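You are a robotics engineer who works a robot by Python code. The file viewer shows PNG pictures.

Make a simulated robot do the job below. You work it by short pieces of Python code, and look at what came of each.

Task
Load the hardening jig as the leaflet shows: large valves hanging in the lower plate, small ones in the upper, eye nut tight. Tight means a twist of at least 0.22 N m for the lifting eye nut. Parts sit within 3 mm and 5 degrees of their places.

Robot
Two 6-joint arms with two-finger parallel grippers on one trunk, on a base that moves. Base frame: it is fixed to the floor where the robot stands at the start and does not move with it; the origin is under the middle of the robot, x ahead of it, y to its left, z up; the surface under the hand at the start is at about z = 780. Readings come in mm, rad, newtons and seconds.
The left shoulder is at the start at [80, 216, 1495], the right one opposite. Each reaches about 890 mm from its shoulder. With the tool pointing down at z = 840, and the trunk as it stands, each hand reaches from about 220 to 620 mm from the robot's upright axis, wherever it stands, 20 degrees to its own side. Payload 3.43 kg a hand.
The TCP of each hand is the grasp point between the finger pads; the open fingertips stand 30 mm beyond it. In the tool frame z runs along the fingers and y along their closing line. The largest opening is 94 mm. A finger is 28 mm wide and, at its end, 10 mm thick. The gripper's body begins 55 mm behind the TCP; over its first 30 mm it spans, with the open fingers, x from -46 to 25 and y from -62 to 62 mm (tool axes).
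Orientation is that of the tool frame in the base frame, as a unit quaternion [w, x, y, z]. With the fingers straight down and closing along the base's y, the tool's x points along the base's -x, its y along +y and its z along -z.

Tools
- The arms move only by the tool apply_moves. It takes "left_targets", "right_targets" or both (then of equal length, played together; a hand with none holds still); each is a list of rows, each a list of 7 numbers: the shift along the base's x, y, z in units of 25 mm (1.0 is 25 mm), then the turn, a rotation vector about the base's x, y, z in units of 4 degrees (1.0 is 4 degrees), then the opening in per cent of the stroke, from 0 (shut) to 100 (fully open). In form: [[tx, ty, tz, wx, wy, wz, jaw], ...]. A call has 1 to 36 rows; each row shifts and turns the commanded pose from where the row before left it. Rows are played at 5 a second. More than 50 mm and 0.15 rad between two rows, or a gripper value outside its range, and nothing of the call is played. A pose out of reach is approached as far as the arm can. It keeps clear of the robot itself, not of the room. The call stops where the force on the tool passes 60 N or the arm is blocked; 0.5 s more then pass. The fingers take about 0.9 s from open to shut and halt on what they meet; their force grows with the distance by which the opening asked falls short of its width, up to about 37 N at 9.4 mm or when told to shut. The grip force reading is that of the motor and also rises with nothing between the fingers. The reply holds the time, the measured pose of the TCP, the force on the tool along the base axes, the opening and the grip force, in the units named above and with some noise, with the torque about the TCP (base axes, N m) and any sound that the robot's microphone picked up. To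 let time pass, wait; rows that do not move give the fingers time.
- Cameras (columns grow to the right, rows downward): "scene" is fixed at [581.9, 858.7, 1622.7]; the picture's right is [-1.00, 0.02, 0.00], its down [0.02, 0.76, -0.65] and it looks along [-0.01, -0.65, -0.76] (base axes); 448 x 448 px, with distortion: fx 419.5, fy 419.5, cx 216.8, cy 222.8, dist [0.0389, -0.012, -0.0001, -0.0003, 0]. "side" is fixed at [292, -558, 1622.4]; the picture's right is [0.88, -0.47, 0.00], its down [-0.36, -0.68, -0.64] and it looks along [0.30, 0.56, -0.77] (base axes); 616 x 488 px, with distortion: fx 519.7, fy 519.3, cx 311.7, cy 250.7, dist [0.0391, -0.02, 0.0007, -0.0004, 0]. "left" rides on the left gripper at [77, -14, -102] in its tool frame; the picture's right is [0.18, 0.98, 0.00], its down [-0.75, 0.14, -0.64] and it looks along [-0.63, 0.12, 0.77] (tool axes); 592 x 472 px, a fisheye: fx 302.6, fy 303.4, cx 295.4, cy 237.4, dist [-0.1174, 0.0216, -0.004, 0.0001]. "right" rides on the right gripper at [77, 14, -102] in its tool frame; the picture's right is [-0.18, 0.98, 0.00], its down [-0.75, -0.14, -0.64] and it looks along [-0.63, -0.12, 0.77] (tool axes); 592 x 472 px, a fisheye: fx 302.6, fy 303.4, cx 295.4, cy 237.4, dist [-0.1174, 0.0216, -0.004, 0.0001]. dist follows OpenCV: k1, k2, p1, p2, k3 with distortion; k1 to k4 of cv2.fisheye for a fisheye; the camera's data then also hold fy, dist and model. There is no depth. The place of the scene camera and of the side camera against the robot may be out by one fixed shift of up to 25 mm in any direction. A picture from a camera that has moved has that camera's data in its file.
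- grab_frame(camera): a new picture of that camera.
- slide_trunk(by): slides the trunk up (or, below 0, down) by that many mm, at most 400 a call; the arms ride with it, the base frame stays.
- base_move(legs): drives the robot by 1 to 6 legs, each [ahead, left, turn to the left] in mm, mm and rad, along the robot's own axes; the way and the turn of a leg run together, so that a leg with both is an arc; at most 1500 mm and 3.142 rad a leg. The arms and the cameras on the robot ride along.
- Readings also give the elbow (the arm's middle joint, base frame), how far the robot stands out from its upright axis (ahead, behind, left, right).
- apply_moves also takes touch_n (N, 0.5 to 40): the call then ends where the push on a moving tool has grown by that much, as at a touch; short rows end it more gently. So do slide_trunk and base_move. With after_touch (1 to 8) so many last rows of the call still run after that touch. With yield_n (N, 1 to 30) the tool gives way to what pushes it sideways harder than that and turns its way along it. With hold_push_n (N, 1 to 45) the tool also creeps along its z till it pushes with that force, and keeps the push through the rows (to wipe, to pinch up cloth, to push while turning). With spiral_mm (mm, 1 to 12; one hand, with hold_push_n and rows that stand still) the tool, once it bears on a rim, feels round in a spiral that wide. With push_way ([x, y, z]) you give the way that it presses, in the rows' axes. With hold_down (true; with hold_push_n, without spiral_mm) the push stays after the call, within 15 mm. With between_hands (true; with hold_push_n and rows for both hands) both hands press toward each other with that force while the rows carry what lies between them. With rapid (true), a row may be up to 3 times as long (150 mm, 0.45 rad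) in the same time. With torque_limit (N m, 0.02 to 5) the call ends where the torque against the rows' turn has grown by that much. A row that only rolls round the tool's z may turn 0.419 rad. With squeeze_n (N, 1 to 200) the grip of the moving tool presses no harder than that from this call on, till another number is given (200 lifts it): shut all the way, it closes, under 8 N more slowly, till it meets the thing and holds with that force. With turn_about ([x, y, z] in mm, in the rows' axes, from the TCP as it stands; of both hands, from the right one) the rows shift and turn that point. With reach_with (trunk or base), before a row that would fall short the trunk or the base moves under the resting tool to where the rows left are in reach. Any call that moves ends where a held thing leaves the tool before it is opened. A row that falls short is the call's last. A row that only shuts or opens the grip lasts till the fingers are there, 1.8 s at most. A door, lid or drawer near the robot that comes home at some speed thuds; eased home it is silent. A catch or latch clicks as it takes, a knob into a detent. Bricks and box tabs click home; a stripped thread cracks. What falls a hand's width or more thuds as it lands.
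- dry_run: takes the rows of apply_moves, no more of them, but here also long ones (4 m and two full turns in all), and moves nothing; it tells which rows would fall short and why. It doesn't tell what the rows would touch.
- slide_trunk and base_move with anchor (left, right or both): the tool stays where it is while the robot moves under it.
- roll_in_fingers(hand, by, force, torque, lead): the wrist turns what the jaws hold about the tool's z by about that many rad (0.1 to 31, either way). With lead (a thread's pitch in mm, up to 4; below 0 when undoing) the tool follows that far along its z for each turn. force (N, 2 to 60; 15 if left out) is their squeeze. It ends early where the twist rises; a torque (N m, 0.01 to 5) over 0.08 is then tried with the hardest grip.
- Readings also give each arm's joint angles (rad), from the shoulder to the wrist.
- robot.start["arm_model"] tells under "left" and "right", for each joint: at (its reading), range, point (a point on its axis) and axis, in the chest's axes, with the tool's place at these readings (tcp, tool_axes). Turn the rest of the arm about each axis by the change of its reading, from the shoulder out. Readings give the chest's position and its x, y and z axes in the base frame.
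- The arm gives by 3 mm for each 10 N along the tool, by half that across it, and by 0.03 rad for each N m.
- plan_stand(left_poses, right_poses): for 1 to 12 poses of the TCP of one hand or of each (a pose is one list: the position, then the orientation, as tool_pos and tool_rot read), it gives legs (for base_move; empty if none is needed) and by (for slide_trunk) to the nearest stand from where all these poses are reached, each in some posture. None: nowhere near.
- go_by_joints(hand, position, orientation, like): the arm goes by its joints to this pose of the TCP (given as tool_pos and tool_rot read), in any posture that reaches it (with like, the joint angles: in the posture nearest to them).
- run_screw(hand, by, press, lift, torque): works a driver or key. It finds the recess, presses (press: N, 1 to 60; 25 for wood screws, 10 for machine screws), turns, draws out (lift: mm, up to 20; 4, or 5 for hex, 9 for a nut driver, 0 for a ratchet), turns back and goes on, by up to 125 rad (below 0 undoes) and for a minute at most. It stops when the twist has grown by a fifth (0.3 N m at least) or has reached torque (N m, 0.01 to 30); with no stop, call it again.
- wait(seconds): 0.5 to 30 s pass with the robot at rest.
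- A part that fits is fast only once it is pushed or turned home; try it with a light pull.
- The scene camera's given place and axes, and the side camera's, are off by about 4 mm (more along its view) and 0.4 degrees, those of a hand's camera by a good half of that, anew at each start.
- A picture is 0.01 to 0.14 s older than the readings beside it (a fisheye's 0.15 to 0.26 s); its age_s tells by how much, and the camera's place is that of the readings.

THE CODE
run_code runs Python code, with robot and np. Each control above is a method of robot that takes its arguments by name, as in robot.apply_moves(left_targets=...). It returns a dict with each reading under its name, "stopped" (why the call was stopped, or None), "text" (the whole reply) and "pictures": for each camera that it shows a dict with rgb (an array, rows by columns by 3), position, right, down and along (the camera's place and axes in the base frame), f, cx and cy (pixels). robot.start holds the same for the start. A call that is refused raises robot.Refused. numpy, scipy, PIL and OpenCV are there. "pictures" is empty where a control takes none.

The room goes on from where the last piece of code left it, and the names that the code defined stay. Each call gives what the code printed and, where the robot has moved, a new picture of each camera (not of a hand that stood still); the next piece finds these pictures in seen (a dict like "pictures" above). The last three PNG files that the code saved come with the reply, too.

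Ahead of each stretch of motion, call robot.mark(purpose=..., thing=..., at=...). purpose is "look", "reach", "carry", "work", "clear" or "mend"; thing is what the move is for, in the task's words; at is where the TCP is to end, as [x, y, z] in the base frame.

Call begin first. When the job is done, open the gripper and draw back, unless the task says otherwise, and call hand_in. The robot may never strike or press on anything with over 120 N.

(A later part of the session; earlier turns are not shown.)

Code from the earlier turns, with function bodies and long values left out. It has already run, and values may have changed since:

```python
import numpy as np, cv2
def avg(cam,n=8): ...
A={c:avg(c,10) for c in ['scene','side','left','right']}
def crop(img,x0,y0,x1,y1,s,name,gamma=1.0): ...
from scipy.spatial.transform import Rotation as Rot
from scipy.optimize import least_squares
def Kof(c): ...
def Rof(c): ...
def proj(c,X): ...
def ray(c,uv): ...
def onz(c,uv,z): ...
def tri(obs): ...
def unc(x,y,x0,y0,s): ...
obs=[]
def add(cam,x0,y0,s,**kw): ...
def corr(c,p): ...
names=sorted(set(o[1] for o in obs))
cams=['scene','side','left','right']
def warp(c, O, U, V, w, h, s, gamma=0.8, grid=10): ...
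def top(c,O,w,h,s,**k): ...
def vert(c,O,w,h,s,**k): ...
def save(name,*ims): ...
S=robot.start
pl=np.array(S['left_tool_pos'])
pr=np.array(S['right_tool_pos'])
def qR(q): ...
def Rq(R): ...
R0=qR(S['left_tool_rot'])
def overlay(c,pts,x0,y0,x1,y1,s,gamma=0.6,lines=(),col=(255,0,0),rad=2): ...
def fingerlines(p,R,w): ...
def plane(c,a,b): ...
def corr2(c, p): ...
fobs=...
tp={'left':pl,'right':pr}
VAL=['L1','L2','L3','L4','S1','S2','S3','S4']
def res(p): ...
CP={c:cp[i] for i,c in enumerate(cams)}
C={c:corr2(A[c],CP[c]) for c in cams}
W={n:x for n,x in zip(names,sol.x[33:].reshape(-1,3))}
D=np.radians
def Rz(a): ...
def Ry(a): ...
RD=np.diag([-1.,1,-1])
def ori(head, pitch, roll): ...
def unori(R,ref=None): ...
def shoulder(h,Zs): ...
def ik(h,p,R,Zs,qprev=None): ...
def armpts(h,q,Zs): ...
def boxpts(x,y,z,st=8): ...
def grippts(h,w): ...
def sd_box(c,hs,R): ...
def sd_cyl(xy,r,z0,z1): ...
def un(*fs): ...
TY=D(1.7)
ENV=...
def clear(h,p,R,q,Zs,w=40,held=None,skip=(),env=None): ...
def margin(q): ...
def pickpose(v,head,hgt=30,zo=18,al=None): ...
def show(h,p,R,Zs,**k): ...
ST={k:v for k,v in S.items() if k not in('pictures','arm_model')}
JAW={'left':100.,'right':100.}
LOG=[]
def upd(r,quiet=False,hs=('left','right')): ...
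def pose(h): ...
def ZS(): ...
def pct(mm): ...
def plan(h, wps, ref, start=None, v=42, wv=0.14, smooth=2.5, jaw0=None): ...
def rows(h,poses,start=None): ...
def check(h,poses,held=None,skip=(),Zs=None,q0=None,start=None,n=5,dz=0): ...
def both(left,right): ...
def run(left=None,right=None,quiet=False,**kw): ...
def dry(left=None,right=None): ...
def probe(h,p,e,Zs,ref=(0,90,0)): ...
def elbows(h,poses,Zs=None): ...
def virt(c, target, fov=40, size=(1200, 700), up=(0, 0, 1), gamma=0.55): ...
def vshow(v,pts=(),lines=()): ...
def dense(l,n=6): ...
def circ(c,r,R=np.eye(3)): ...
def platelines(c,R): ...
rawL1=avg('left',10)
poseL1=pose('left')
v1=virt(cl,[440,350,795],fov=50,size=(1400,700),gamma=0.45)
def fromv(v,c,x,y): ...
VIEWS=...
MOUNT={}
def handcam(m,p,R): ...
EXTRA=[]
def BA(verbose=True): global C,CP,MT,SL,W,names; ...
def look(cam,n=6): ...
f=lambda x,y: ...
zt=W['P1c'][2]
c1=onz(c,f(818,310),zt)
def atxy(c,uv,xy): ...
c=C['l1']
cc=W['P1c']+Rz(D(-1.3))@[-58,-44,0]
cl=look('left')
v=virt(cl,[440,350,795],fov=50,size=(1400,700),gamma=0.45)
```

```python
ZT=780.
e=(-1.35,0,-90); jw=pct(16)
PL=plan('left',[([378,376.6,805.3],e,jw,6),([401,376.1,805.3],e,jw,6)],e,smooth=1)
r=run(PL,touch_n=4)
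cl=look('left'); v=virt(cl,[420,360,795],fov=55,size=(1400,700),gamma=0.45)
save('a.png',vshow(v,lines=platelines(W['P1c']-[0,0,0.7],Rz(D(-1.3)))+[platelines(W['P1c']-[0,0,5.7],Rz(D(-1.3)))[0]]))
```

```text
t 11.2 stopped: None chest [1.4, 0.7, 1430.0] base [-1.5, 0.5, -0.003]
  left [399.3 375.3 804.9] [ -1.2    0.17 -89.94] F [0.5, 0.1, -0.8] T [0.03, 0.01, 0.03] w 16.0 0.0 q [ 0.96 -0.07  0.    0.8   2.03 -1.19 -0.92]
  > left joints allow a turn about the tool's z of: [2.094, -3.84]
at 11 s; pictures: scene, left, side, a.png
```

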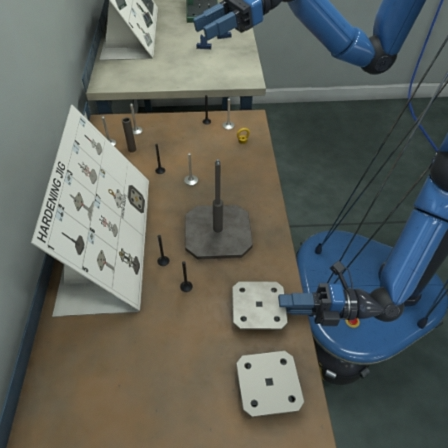

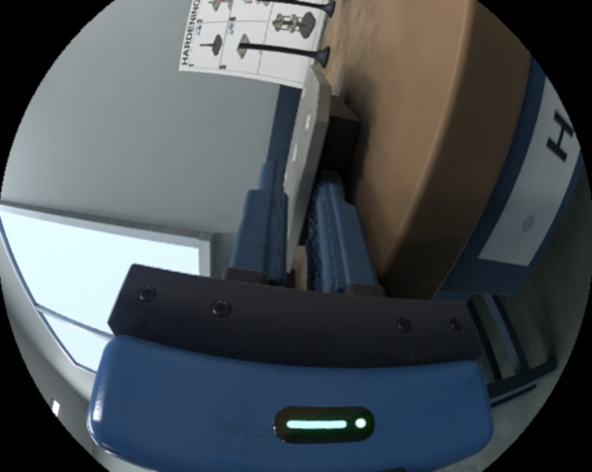

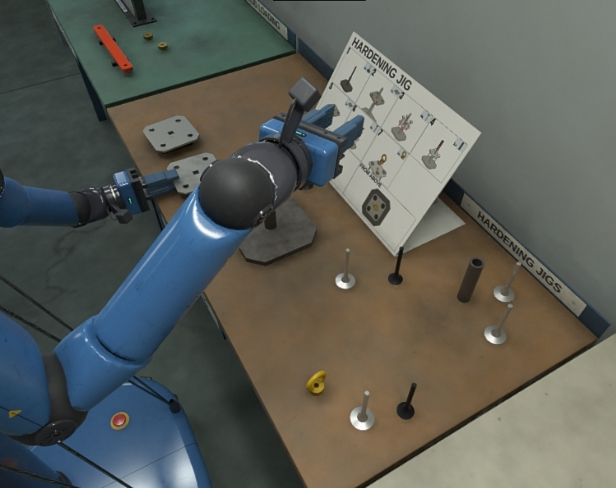

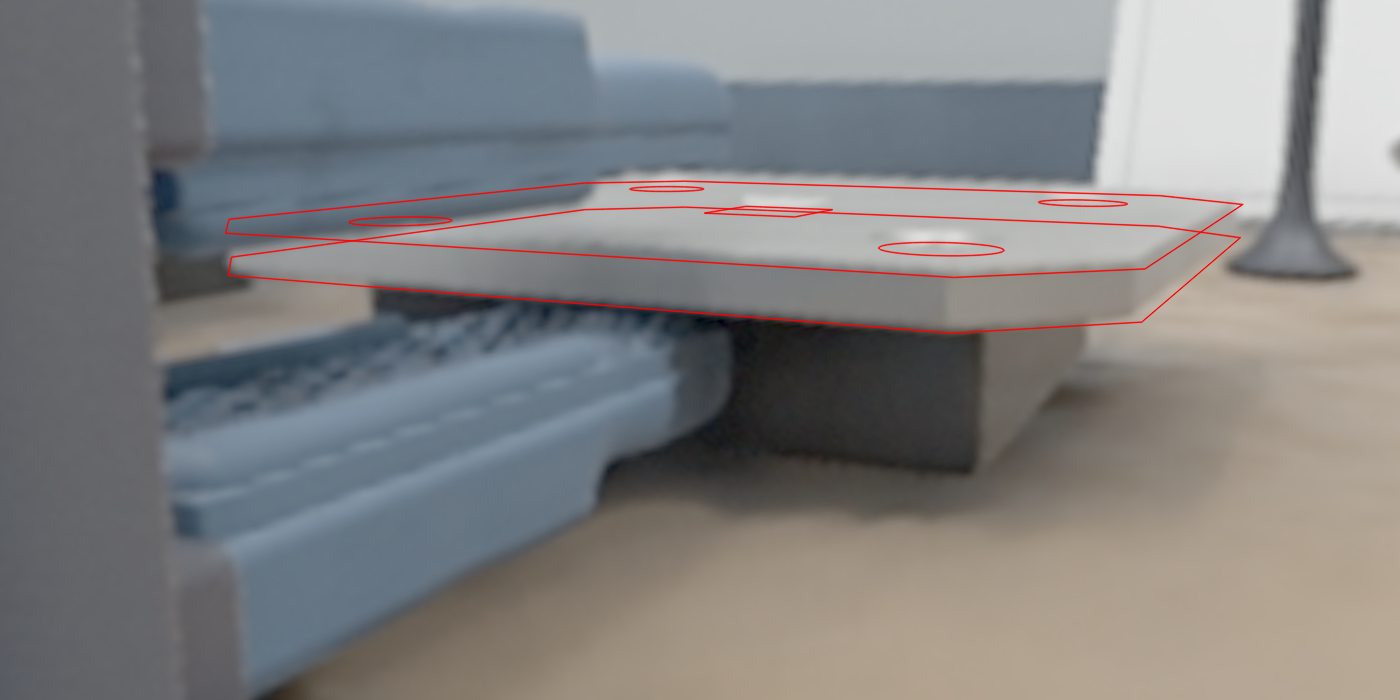

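```python
np.set_printoptions(precision=3)
for nm,g,(p,R) in [('start',A['left'],(pl,R0)),('l1',rawL1,poseL1),('now',cl['given'],cl['pose'])]:
    print(nm,R.T@(g['position']-p),(R.T@g['along']).round(4).tolist(),(R.T@g['right']).round(4).tolist())
r=robot.dry_run(left_targets=[[0,0,0,0,0,0,17]]); print(r.keys())
def fk(h,q,Zs):
    s=1 if h=='left' else -1; hd=s*q[0]; u=np.array([np.cos(hd),np.sin(hd),0]); dv=lambda a:u*np.sin(a)+np.array([0,0,-np.cos(a)])
    w=shoulder(h,Zs)+364.3*dv(q[1]+0.102)+319.8*dv(q[1]+q[3]-0.1155)
    R=Rz(hd)@Ry(-q[1]-q[3])@Rz(s*q[4])@Ry(-q[5])@Rz(s*q[6])@RD
    return w+205*R[:,2],R
def fk2(h,st):
    m=S['arm_model'][h]; q=st[h+'_joint angles']; p=np.array(m['tcp']); R=np.array(m['tool_axes']).T
    for i in range(6,-1,-1):
        if i==2: continue
        ax=np.array(m['axis'][i]); Ri=Rot.from_rotvec(ax/np.linalg.norm(ax)*(q[i]-m['at'][i])).as_matrix(); o=np.array(m['point'][i])
        p=o+Ri@(p-o); R=Ri@R
    Rc=np.array(st['chest axes']).T
    return np.array(st['chest position'])+Rc@p,Rc@R
for st in [S]+LOG:
    for h in ('left','right'):
        p,R=fk2(h,st); print(st['clock'],h,p-st[h+'_tool_pos'],np.degrees(Rot.from_matrix(R@qR(st[h+'_tool_rot']).T).as_rotvec()),end=' | ')
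    print()
np.set_printoptions(precision=2)
```

```text
start [  76.7  -15.1 -101.3] [-0.6321, 0.1206, 0.7654] [0.1853, 0.9827, -0.0018]
l1 [  77.867  -14.387 -102.622] [-0.6293, 0.118, 0.7681] [0.1849, 0.9828, 0.0005]
now [  77.75   -14.168 -102.232] [-0.6311, 0.1179, 0.7667] [0.1848, 0.9827, 0.001]
dict_keys(['stopped', 'text', 'every row is in reach', 'pictures'])
0.0 left [0.17  0.448 0.006] [0.006 0.049 0.06 ] | 0.0 right [-0.073  0.009 -0.186] [-0.  0.  0.] | 
6.1 left [-0.525  1.164  0.151] [-0.049  0.02   0.035] | 6.1 right [0.187 0.596 1.615] [-0.028 -0.082  0.078] | 
7.5 left [-0.518  0.726  0.149] [-0.059 -0.055 -0.047] | 7.5 right [0.064 1.406 0.821] [-0.12  -0.088  0.044] | 
8.0 left [-0.209  1.762  0.866] [ 0.    -0.092  0.093] | 8.0 right [ 0.033  1.256 -0.22 ] [-0.086 -0.021  0.025] | 
8.5 left [-0.047  1.738  0.828] [-0.011 -0.097  0.093] | 8.5 right [ 0.155  1.212 -0.145] [-0.012 -0.003  0.095] | 
9.0 left [-0.047  1.738  0.928] [-0.011 -0.097  0.093] | 9.0 right [ 0.155  1.212 -0.145] [-0.012 -0.003  0.095] | 
9.5 left [-0.047  1.7    0.966] [-0.006 -0.097  0.093] | 9.5 right [ 0.155  1.234 -0.154] [-0.006 -0.003  0.095] | 
11.2 left [0.548 0.098 0.317] [-0.136 -0.017  0.022] | 11.2 right [0.911 0.49  1.151] [-0.017  0.008  0.095] |
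at 11 s; pictures: scene, side
```

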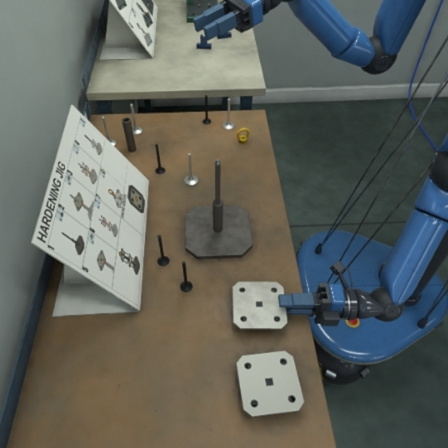

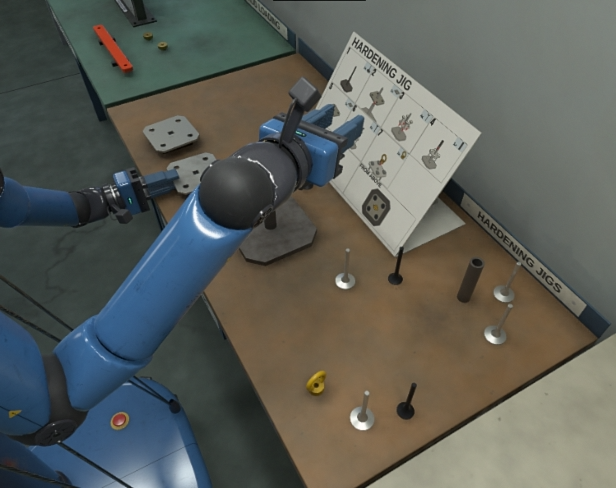

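```python
def pose(h):
    p1,R1=np.array(ST[h+'_tool_pos'],float),qR(ST[h+'_tool_rot']); p2,R2=fk2(h,ST)
    p2=p2-np.array([0,0.9,0.4])
    return 0.6*p1+0.4*p2,Rot.from_matrix([R1,R2]).mean().as_matrix()
p,R=pose('left')
g=np.array([401.3,375.7,802.7]); Rg=ori(-1.35,0,-90)
r=run([((p+g)/2+[0.8,0,0.3],Rg,pct(16)),(g,Rg,pct(12)),(g,Rg,0),(g,Rg,0),(g,Rg,0)])
if ST['left_grip_width']>1 and not r['stopped']:
    robot.mark(purpose='carry',thing='lower plate',at=[488,145.5,893])
    p,R=pose('left')
    r=run([(p+[0,0,3],R,0),(p+[2,0,11],R,0),(p+[8,0,24],R,0),(p+[16,0,36],R,0)])
    cl=look('left'); p,R=pose('left'); v=virt(cl,p+[40,-10,0],fov=55,size=(1400,500),gamma=0.45)
    cp_=p+R@[1,-2.5,71]
    save('a.png',vshow(v,lines=platelines(cp_,Rz(D(-1.3)))+[platelines(cp_-[0,0,5],Rz(D(-1.3)))[0]]))
```

```text
t 12.9 stopped: None chest [0.8, 0.3, 1430.0] base [-1.5, 0.5, -0.003]
  left [400.63 375.62 802.84] [ -1.68  -0.13 -90.05] F [-0.2, -0.3, 2.8] T [0.01, 0.11, 0.02] w 5.9 37.1 q [ 0.97 -0.04  0.    0.75  2.03 -1.21 -0.94]
  > left joints allow a turn about the tool's z of: [1.92, -3.84]
t 14.3 stopped: None chest [1.1, 1.8, 1430.4] base [-1.3, 0.5, -0.003]
  left [417.88 375.14 837.81] [ -1.68   0.38 -90.16] F [-0.3, 0.1, -5.4] T [-0.02, 0.43, -0.01] w 5.9 36.7 q [ 0.9  -0.14  0.    1.04  2.   -1.07 -0.78]
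  > left joints allow a turn about the tool's z of: [2.094, -3.665]
at 14 s; pictures: scene, left, side, a.png
```

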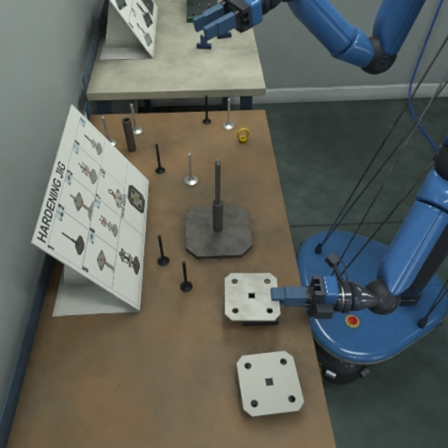

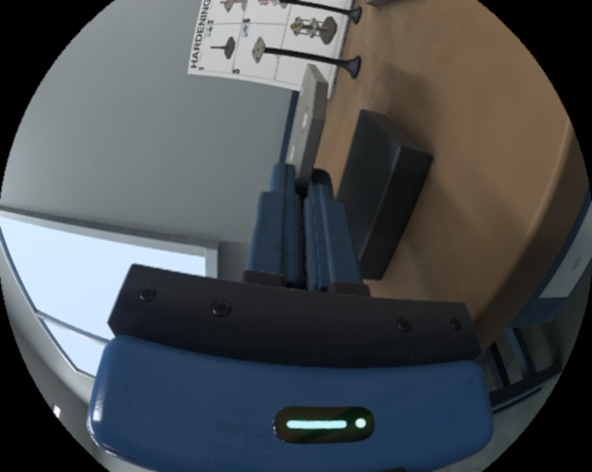

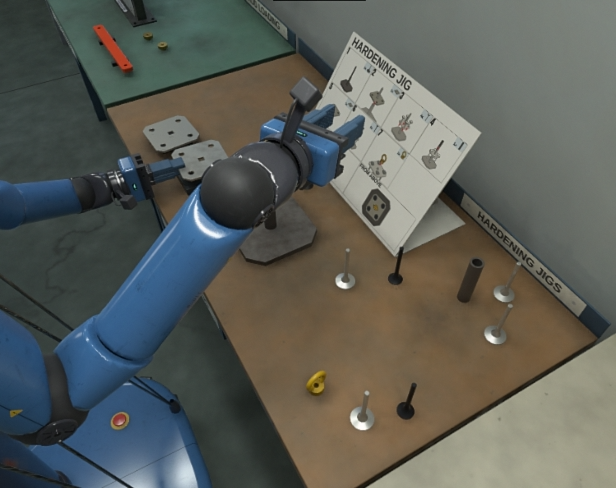

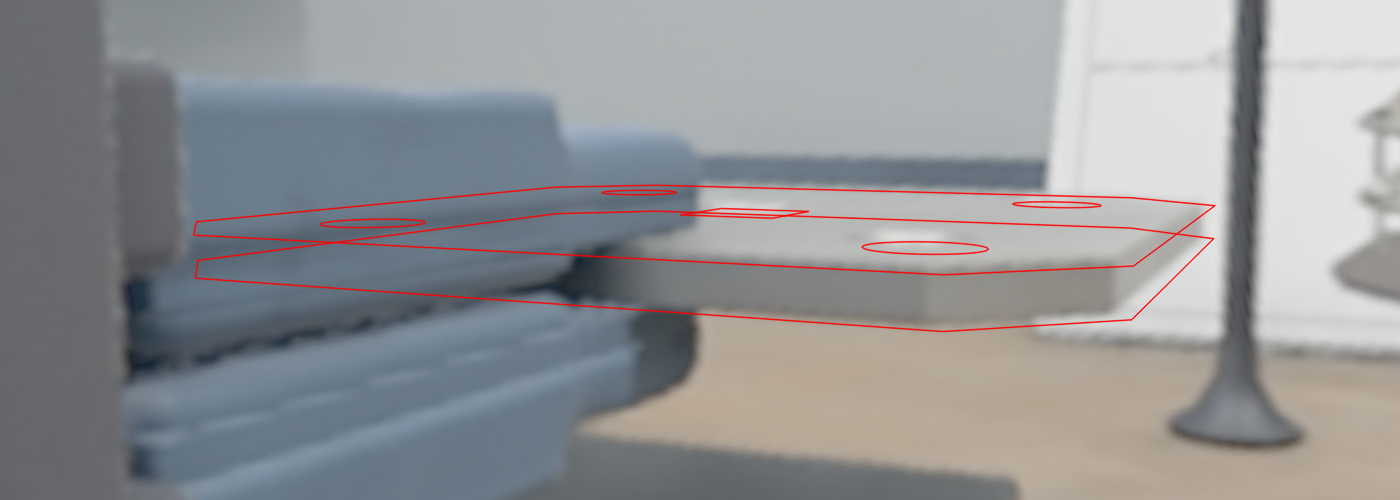

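```python
from scipy.ndimage import map_coordinates, gaussian_filter1d
def sample(c,uv): return np.stack([map_coordinates(c['flt'][...,k],[uv[...,1],uv[...,0]],order=3,mode='nearest') for k in range(3)],-1)
def edgepts(c,X,X2,rng=2.5,sign=0,minq=4):
    u=proj(c,X); t=proj(c,X2)-u; t/=np.linalg.norm(t,axis=1)[:,None]; n=np.c_[t[:,1],-t[:,0]]
    s=np.arange(-rng-1,rng+1.01,0.1); I=sample(c,u[:,None]+s[None,:,None]*n[:,None])
    g=gaussian_filter1d(I,4,axis=1,order=1)*10
    g=np.linalg.norm(g,axis=2) if sign==0 else sign*g.sum(2)/1.7
    g=g[:,10:-10]; s=s[10:-10]; i=g.argmax(1); ok=(i>0)&(i<len(s)-1)&(g.max(1)>minq)&(u[:,0]>3)&(u[:,1]>3)&(u[:,0]<c['flt'].shape[1]-4)&(u[:,1]<c['flt'].shape[0]-4)
    return u+s[i][:,None]*n,n,ok
def edgefit(model,x0,sig,rng=(3,2,1.5),minq=4):
    # model(x) -> list of (camera, points, neighbour points, sign)
    x0=np.array(x0,float); x=x0.copy()
    for rg in rng:
        E=[edgepts(c,X,X2,rg,sg,minq) for c,X,X2,sg in model(x)]
        def res(x): return np.concatenate([(((proj(c,X)-e)*n).sum(1))[ok]/0.3 for (c,X,X2,sg),(e,n,ok) in zip(model(x),E)]+[(x-x0)/sig])
        s=least_squares(res,x,loss='cauchy'); x=s.x
    return x,np.median(np.abs(s.fun))*0.3,[int(e[2].sum()) for e in E]
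def seg(a,b,n=20): 
    X=np.linspace(np.array(a,float),np.array(b,float),n); return X,X+(X[1]-X[0])*0.05
POST=W['stud'][:2].copy()
C['left']['flt']=A['left']['flt']; C['right']['flt']=A['right']['flt']; C['left']['rgb']=A['left']['rgb']; C['right']['rgb']=A['right']['rgb']
for cn in ('scene','side','left'):
    def model(x):
        out=[]
        for k in range(4):
            Rk=Rz(D(x[2]+90*k)); X,X2=seg([x[3],-48,0],[x[3],48,0],30); o=np.array([x[0],x[1],790]); out.append((C[cn],o+X@Rk.T,o+X2@Rk.T,0))
        return out
    print(cn,edgefit(model,[*POST,1,85],[5,5,5,3]))
save('a.png',*[warp(C[cn],[*POST,790],Rz(D(1))@[0,-1,0],Rz(D(1))@[1,0,0],190,190,3,grid=85) for cn in ('scene','side','left')])
p,R=pose('left')
HP=boxpts((-58,58),(-3,3),(14,129))
PL=plan('left',[([470,370,900],(-1,0,-90),0),([525,335,1020],(0,0,-90),0)],(0,0,-90),v=30)
check('left',PL,held=HP,skip=('P1',)); print(elbows('left',PL)[:,1]); dry(PL)
print([ (Zs,elbows('left',PL[-1:],Zs)[0].round(0),ik('left',*PL[-1][:2],Zs)[0].round(2)) for Zs in (1430,1380,1330,1280,1230)])
```

```text
scene (array([558.26, 145.63,   1.61,  83.24]), np.float64(0.16328174589915942), [30, 30, 30, 29])
side (array([559.66, 149.45,   1.51,  84.53]), np.float64(0.10377315189514087), [30, 28, 30, 30])
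left (array([558.73, 147.3 ,   1.64,  84.32]), np.float64(0.11195999162218807), [30, 30, 0, 30])
left rows 10 margin 0.80 min|q6| 0.46 max dq [0.06 0.02 0.   0.1  0.1  0.09 0.12] end [ 0.46 -0.23  0.    1.77  1.65 -0.46 -0.09]
    [(16.5, 'body', 'table', 0), (42.5, 'finger', 'table', 0), (42.6, 'held', 'S4', 3), (59.3, 'held', 'table', 0), (61.8, 'held', 'P2', 0)]
[204.01 200.35 197.09 194.44 192.02 190.23 190.4  192.04 193.63 194.32]
every row is in reach
[(1430, array([  37.,  194., 1069.]), array([ 0.46, -0.23,  0.  ,  1.77,  1.65, -0.46, -0.09])), (1380, array([  34.,  193., 1019.]), array([ 0.46, -0.24,  0.  ,  1.93,  1.34, -0.48,  0.26])), (1330, array([ 37., 194., 969.]), array([ 0.46, -0.23,  0.  ,  2.08,  1.07, -0.53,  0.57])), (1280, array([ 49., 200., 917.]), array([ 0.46, -0.2 ,  0.  ,  2.21,  0.86, -0.63,  0.82])), (1230, array([ 69., 210., 866.]), array([ 0.46, -0.14,  0.  ,  2.32,  0.71, -0.75,  1.01]))]
at 14 s; pictures: scene, side, a.png
```

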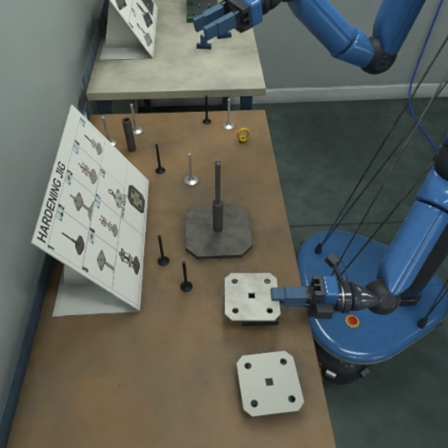

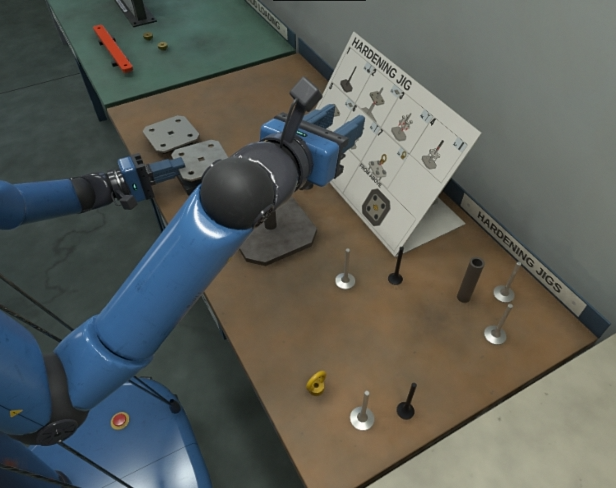

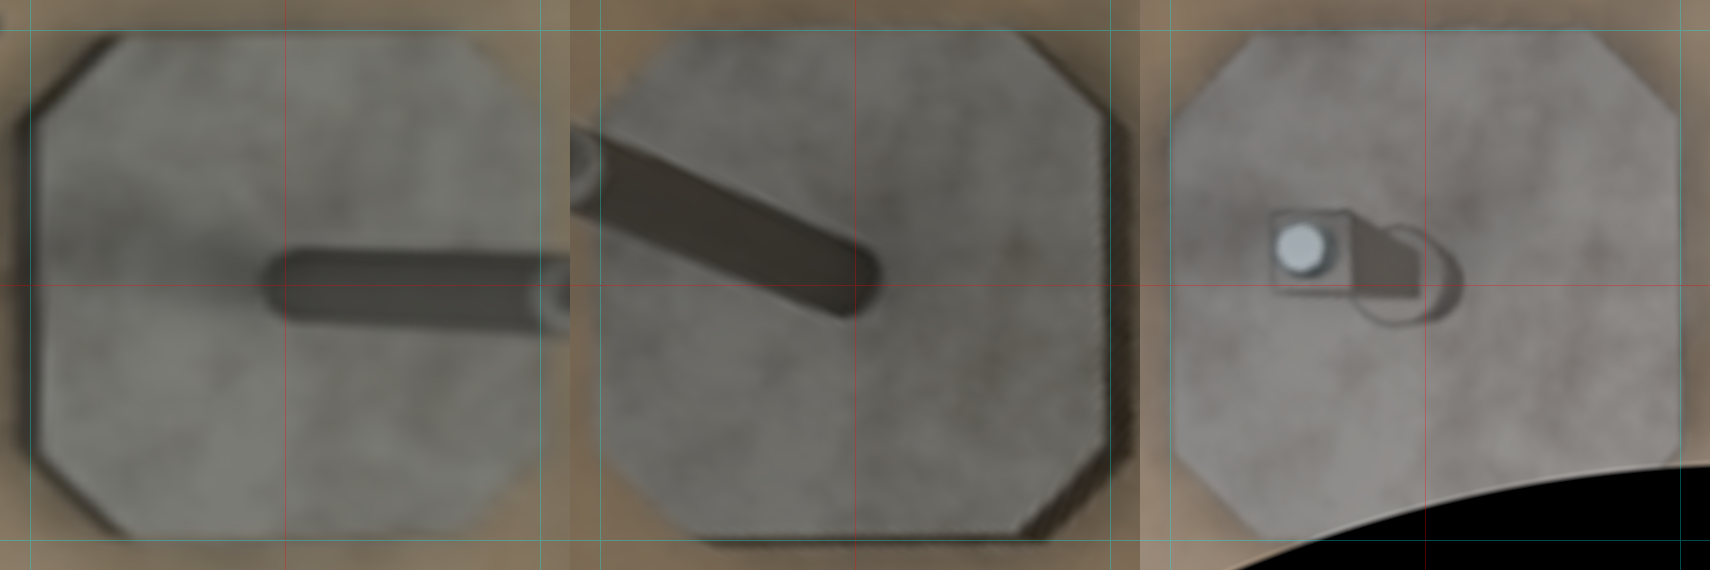

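```python
JY=D(1.6)
r=run(PL)
if not r['stopped']:
    r=upd(robot.slide_trunk(by=-195,anchor='left'))
if not r['stopped']:
    PL=plan('left',[([512,280,1044],(0.6,0,-90),0),([489,152,1042],(1.3,0,-90),0),([487.4,144.9,1034],(1.3,0,-90),0,8)],(0,0,-90),v=30)
    check('left',PL,held=HP,skip=('P1',)); t=robot.dry_run(**both(PL,None)[0])['text']; print(t)
    if t=='every row is in reach': r=run(PL)
```

```text
t 17.4 stopped: None chest [1.1, -0.0, 1429.2] base [-1.5, 0.5, -0.003]
  left [ 526.37  335.64 1020.33] [ -0.01  -0.58 -89.99] F [1.0, -0.8, -6.0] T [0.0, 0.39, 0.06] w 5.9 37.1 q [ 0.46 -0.23  0.    1.76  1.67 -0.47 -0.11]
  > left joints allow a turn about the tool's z of: [2.793, -3.142]
t 20.8 stopped: None chest [0.9, 0.0, 1233.1] base [-1.5, 0.5, -0.003]
  left [ 525.91  335.99 1021.91] [ -0.02  -0.49 -90.03] F [0.6, 0.1, -6.0] T [0.01, 0.39, -0.04] w 5.9 36.6 q [ 0.46 -0.14  0.    2.31  0.73 -0.74  0.99]
  right [ 566.69  -89.38 1014.38] [  29.93   12.04 -179.9 ] F [-1.0, -0.8, 0.5] T [0.02, 0.02, -0.02] w 35.0 0.1 q [-0.08  0.04  0.    2.26  0.51 -1.02  2.76]
left rows 11 margin 0.06 min|q6| 0.68 max dq [0.13 0.03 0.   0.05 0.21 0.02 0.16] end [-0.36 -0.27  0.    2.48 -0.59 -0.73  2.03]
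    [(7.0, 'held', 'post', 10), (29.3, 'finger', 'post', 7), (110.1, 'body', 'post', 6), (131.1, 'cam', 'post', 3), (143.8, 'held', 'S4', 0)]
every row is in reach
t 23.3 stopped: None chest [0.8, -0.2, 1233.3] base [-1.5, 0.5, -0.003]
  left [ 487.5   144.62 1033.08] [  1.29  -0.18 -89.83] F [0.5, 0.1, -5.1] T [0.0, 0.42, -0.02] w 5.9 37.3 q [-0.36 -0.27  0.    2.48 -0.6  -0.72  2.04]
  > left joints allow a turn about the tool's z of: [5.061, -0.873]
at 23 s; pictures: scene, right, left, side
```

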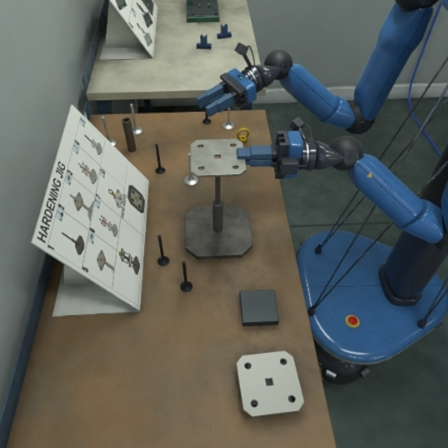

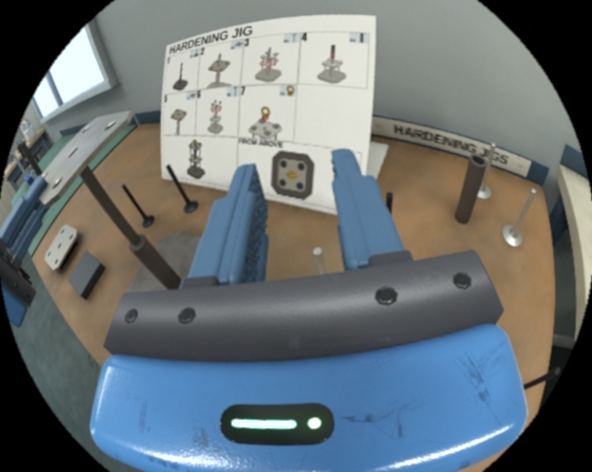

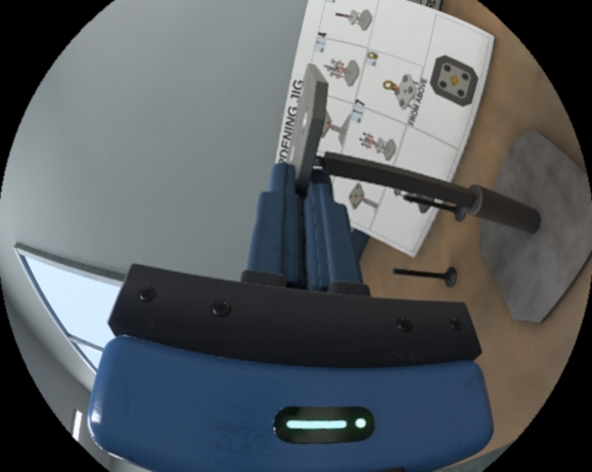

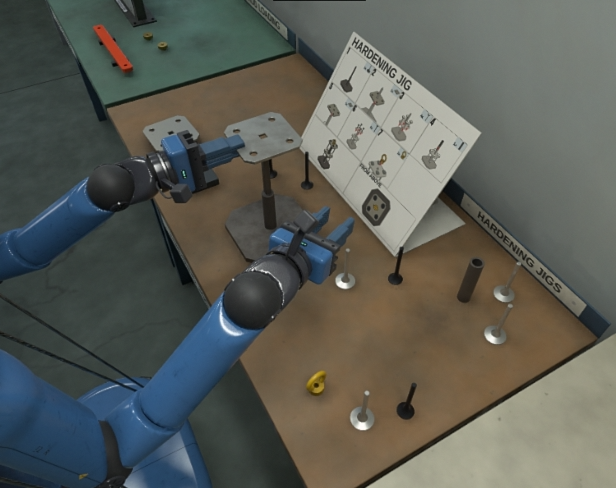

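```python
K={c:look(c,8) for c in cams}
def plate_model(cs,skipnear=True):
    def model(x):
        o=x[:3]; Rp=Rz(D(x[3]))@Rot.from_rotvec([D(x[4]),D(x[5]),0]).as_matrix(); out=[]
        for c in cs:
            for k in range(4):
                Rk=Rp@Rz(k*np.pi/2)
                for a,b in (([x[6],-40,0],[x[6],-18,0]),([x[6],18,0],[x[6],40,0])):
                    X,X2=seg(a,b,10); near=(Rk[:,0]@(c['position']-o-Rk[:,0]*58))>0
                    dz=np.array([0,0,-x[7]]) if near else 0
                    out.append((c,o+(X+dz)@Rk.T,o+(X2+dz)@Rk.T,0))
        return out
    return model
x,err,n=edgefit(plate_model([K['scene'],K['side']]),[558.7,147.4,1036,1.6,0,0,58,5],[3,3,2,3,0.3,0.3,0.5,0.3]); print(x,err,n)
def postlines():
    return [dense([[*(POST+(Rz(JY)@[a,b,0])[:2]),z] for z in (892,1012)]) for a in (6,-6) for b in (6,-6)]+[circ([*POST,1024],4)]
PLn=platelines(x[:3],Rz(D(x[3])))
save('a.png',overlay(K['scene'],[],180,130,260,210,9,lines=PLn+postlines(),gamma=.8),overlay(K['side'],[],222,105,302,185,9,lines=PLn+postlines(),gamma=.8))
save('b.png',vshow(virt(K['left'],[*POST,1010],fov=45,size=(1000,700),gamma=.6),lines=PLn+postlines()),vshow(virt(K['right'],[*POST,1010],fov=36,size=(700,700),gamma=.8),lines=PLn+postlines()))
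```

```text
[ 559.12  146.15 1036.13    1.51    0.17    0.     57.47    1.26] 0.09832337061078664 [10, 10, 10, 10, 10, 8, 10, 10, 9, 10, 10, 10, 7, 10, 10, 10]
at 23 s; pictures: a.png, b.png
```

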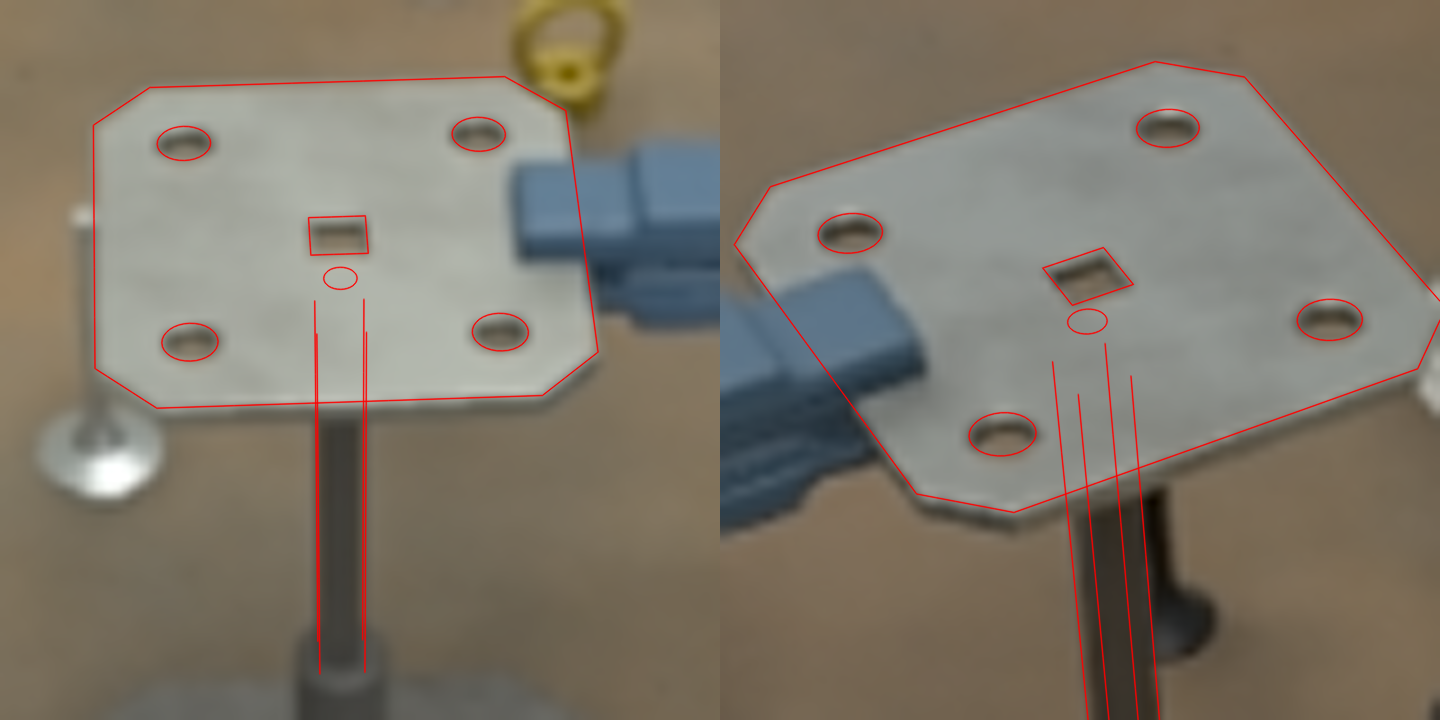

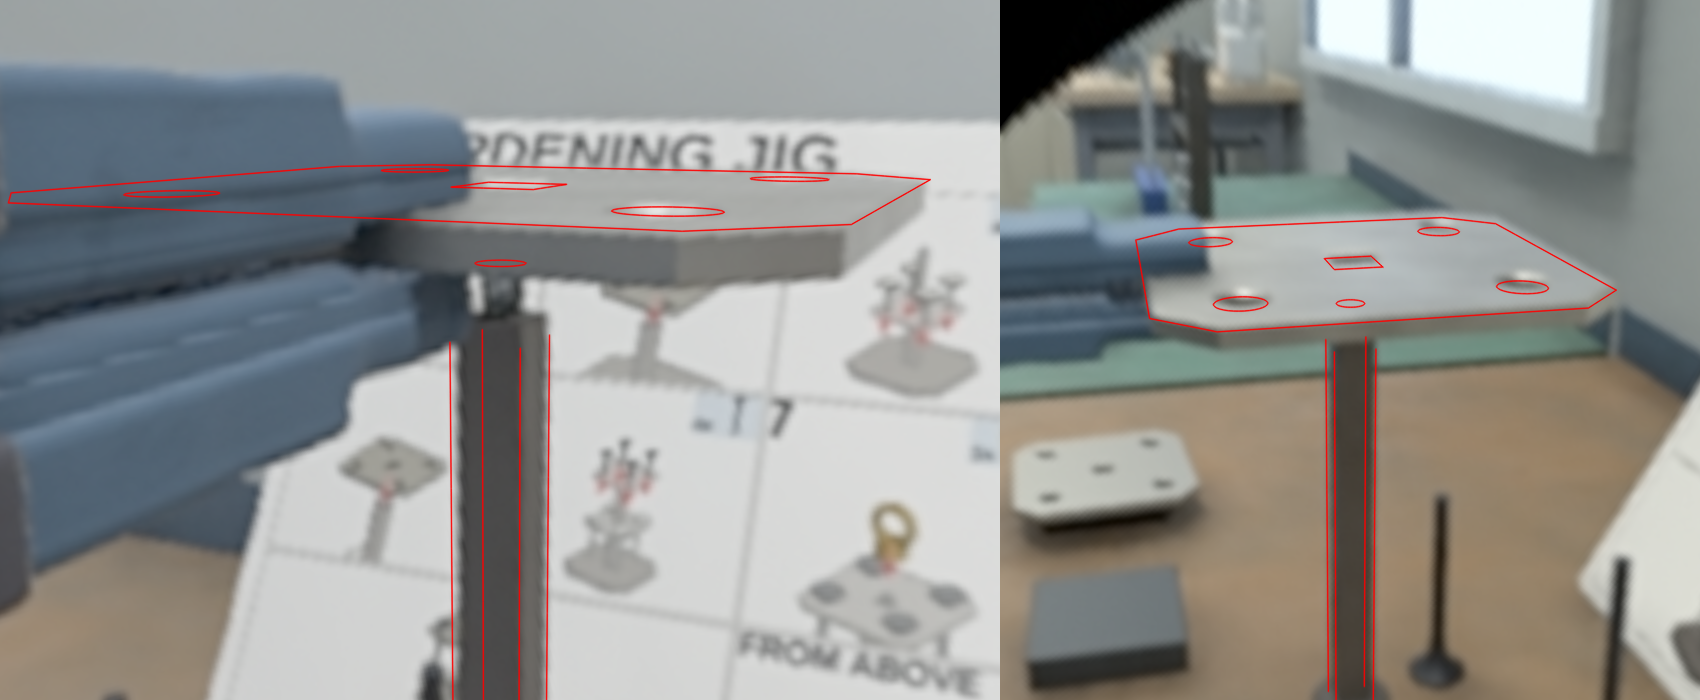

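```python
def rel(h,steps,jaw=None,**kw):
    # steps: list of [dx,dy,dz(,rx,ry,rz deg)] in mm
    j=JAW[h] if jaw is None else jaw; out=[]
    for i,s in enumerate(steps):
        s=list(s)+[0]*(6-len(s)); out.append([s[0]/25,s[1]/25,s[2]/25,s[3]/4,s[4]/4,s[5]/4,float(j[i] if hasattr(j,'__len__') else j)])
    out=[[float(a) for a in o] for o in out]
    r=robot.apply_moves(**{h+'_targets':out},**kw); JAW[h]=out[-1][6]; upd(r,False,[h])
    for l in r['text'].split('\n'):
        if not any(l.startswith(s) for s in ('left','right','clock','trunk travel','robot x','stands out','chest')): print('  >',l)
    return r
r=rel('left',[[-0.3,0.7,-5],[0,0,-5],[0,0,-3]]+[[0,0,-2]]*6,touch_n=3)
```

```text
t 25.4 stopped: stopped in row 8 (left hand): the force on the tool changed by as much as was asked; the commanded pose now lies on the row's line, as far along as the tool got chest [0.8, -0.2, 1233.3] base [-1.5, 0.5, -0.003]
  left [ 485.96  144.9  1013.81] [  1.35  -0.21 -89.75] F [0.0, 0.4, -5.0] T [-0.01, 0.42, 0.0] w 5.9 37.0 q [-0.36 -0.31  0.    2.44 -0.65 -0.66  2.1 ]
  > stopped in row 8 (left hand): the force on the tool changed by as much as was asked; the commanded pose now lies on the row's line, as far along as the tool got
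at 25 s; pictures: scene, left, side
```

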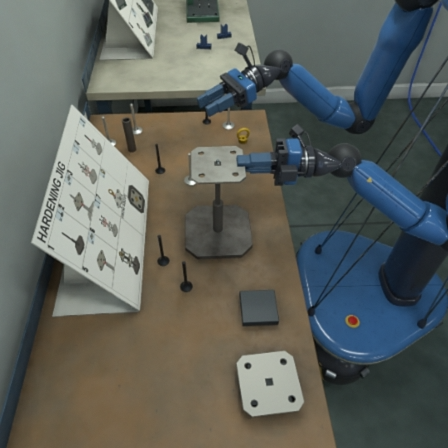

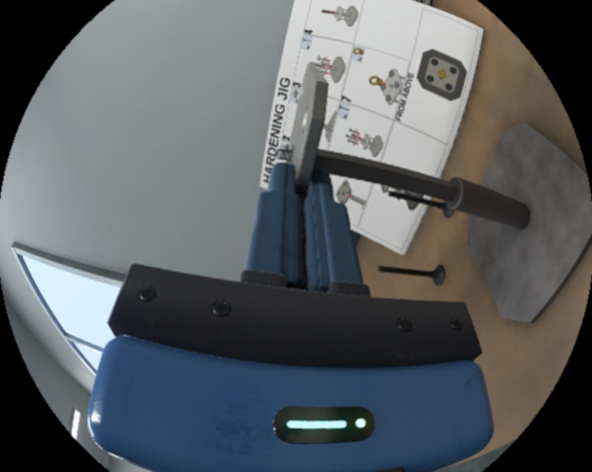

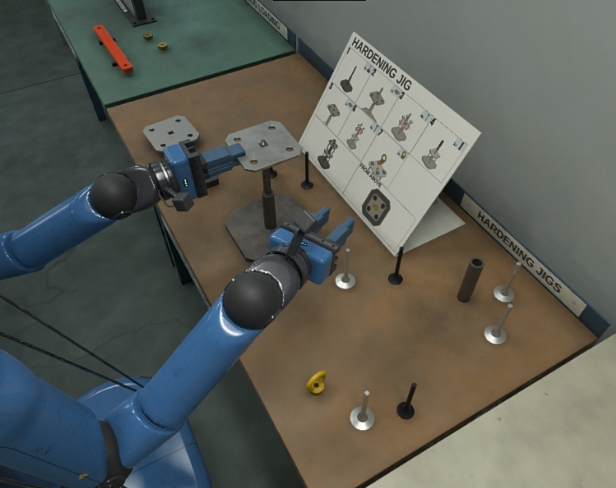

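```python
def platecheck(x0,views=True):
    global K
    K={c:look(c,6) for c in cams}
    x,err,n=edgefit(plate_model([K['scene'],K['side']]),[*x0,1.6,0,0,57.5,1.2],[3,3,3,3,1,1,0.3,0.3]); print('plate',x,err)
    PLn=platelines(x[:3],Rz(D(x[3]))); t=[*POST,x[2]-15]
    if views: save('b.png',vshow(virt(K['left'],t,fov=45,size=(1000,600),gamma=.6),lines=PLn[:2]+postlines()[:4]),vshow(virt(K['right'],t,fov=36,size=(700,600),gamma=.8),lines=PLn[:1]))
    return x
x=platecheck([558.5,147,1016.5])
```

```text
plate [ 558.81  146.98 1016.56    1.49    0.07   -0.06   57.6     1.12] 0.09365967734856274
at 25 s; pictures: b.png
```

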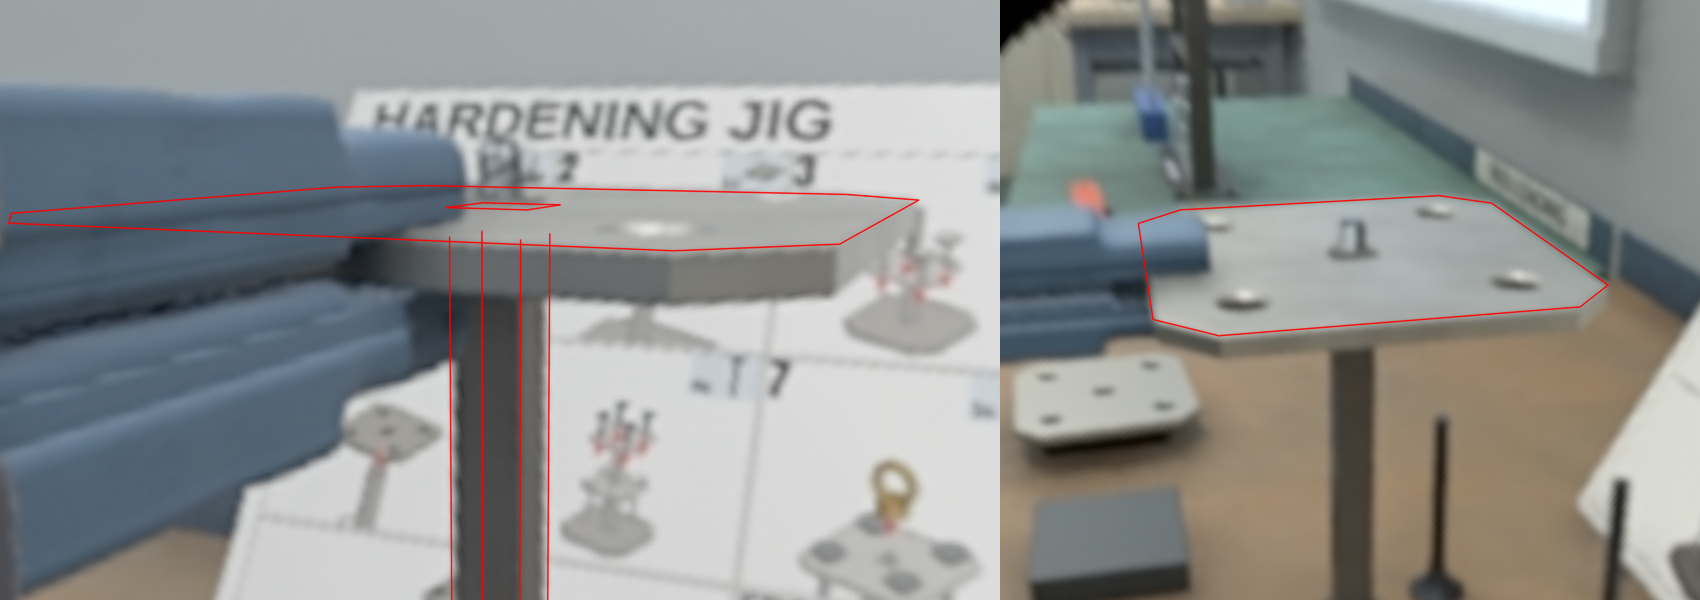

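```python
r=rel('left',[[0,0.1,-5]]*2+[[0,0,-5]]*21+[[0,0,-2]]*5,touch_n=5)
```

```text
t 31.3 stopped: stopped in row 27 (left hand): the force on the tool changed by as much as was asked; the commanded pose now lies on the row's line, as far along as the tool got chest [1.6, 0.7, 1234.6] base [-1.5, 0.5, -0.003]
  left [486.69 145.18 896.34] [  1.36  -0.99 -89.86] F [-0.2, 0.4, -2.5] T [-0.03, 0.13, 0.0] w 5.9 37.2 q [-0.36 -0.39  0.    2.1  -1.27 -0.4   2.81]
  > stopped in row 27 (left hand): the force on the tool changed by as much as was asked; the commanded pose now lies on the row's line, as far along as the tool got
at 31 s; pictures: scene, left, side
```

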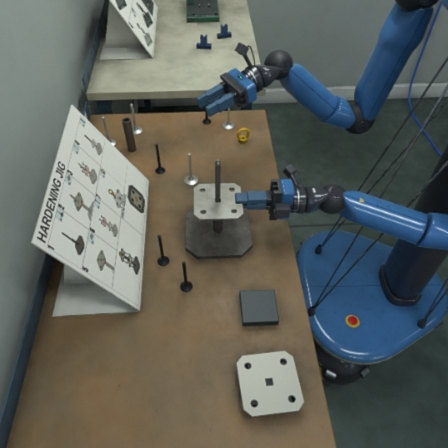

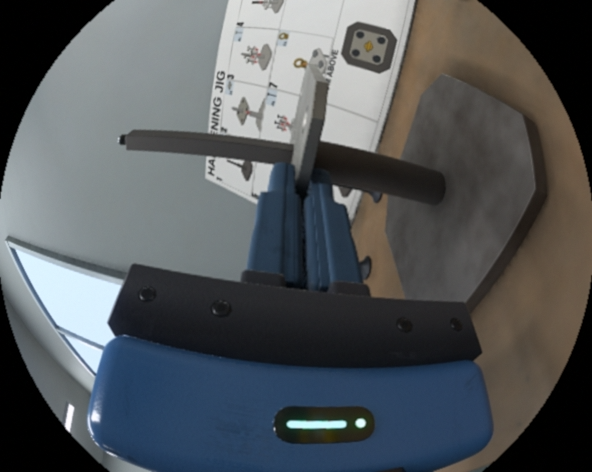

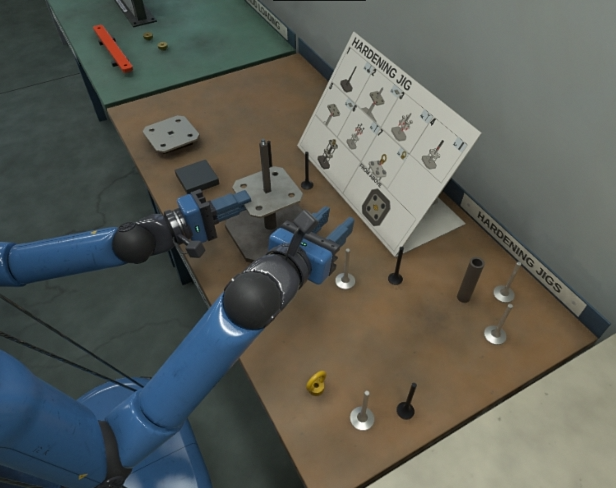

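```python
x=platecheck([558.7,147.3,900])
ENV['table']=sd_box([666,190,ZT-20],[300,580,20],Rz(TY))
ENV['base']=sd_box([*POST,ZT+6],[85,85,6],Rz(TY))
ENV['P1']=sd_box([*W['P1c'][:2],790],[41,41,10],np.eye(3))
ENV['P2']=sd_box([*W['P2c'][:2],793],[58,58,13],Rz(D(5.7)))
ENV['low']=sd_box([*POST,897],[58,58,3],Rz(JY))
ENV['post']=un(sd_cyl(POST,12,ZT,894),sd_cyl(POST,8.5,ZT,1025))
ENV['slv']=sd_cyl(W['slv'],12,ZT,892); ENV['nut']=sd_cyl(W['nut'],21,ZT,832)
ENV['table2']=sd_box([680,-1010,835],[330,600,14],Rz(TY))
for v in VAL: ENV[v]=un(sd_cyl(W[v+'b'],4,ZT,880),sd_cyl(W[v+'b'],20 if v[0]=='L' else 14.5,ZT,788))
AL=11; HG=37; ZO=16
def pickp(v,head,hgt=None,zo=None,al=None):
    R=ori(head,AL if al is None else al,180); return np.array([*W[v+'b'][:2],ZT+(hgt or HG)])-(zo or ZO)*R[:,2]
p,R=pose('left')
PL=plan('left',[(p+[-40,-1,0],(1,0,-90),26,20),([455,200,960],(-8,0,-90),30),([470,380,1020],(-45,0,-90),36)],(0,0,-90),jaw0=26)
check('left',PL); print(elbows('left',PL)[:,1])
g=pickp('L1',28); e=(28,AL,180)
PR=plan('right',[(g+ori(*e)@[25,0,-25],e,36,30),(g,e,36,14)],e)
check('right',PR); dry(PL,PR)
```

```text
plate [558.4  146.77 900.72   1.48   0.05  -0.79  57.49   1.51] 0.09631393211858054
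left rows 12 margin 0.16 min|q6| 0.23 max dq [0.29 0.16 0.   0.12 1.12 0.36 1.1 ] end [ 0.9   0.19  0.    1.93  1.63 -1.67  0.55]
    [(8.7, 'finger', 'low', 2), (31.6, 'finger', 'post', 0), (67.5, 'body', 'table', 0), (70.8, 'body', 'low', 0), (71.0, 'body', 'base', 0)]
[254.17 259.55 264.38 256.49 226.72 187.36 169.98 185.86 222.71 262.45 287.91 297.43]
right rows 11 margin 0.25 min|q6| 0.41 max dq [0.01 0.02 0.   0.09 0.06 0.09 0.07] end [-0.18  0.03  0.    1.61  0.87 -0.41  2.25]
    [(7.9, 'body', 'table', 10), (12.6, 'finger', 'L1', 10), (20.6, 'finger', 'table', 10), (26.5, 'arm', 'nut', 10), (35.5, 'arm', 'table', 10)]
left hand would fall short: row 7, 8, 9, 10, 11, 12 (row 7: the arm would meet the robot's body; short by 16.0 mm and 0.052 rad; another posture of the arm reaches the last pose; with reach_with the robot looks for a place from which the rows are in reach)
at 31 s; pictures: scene, side, b.png
```

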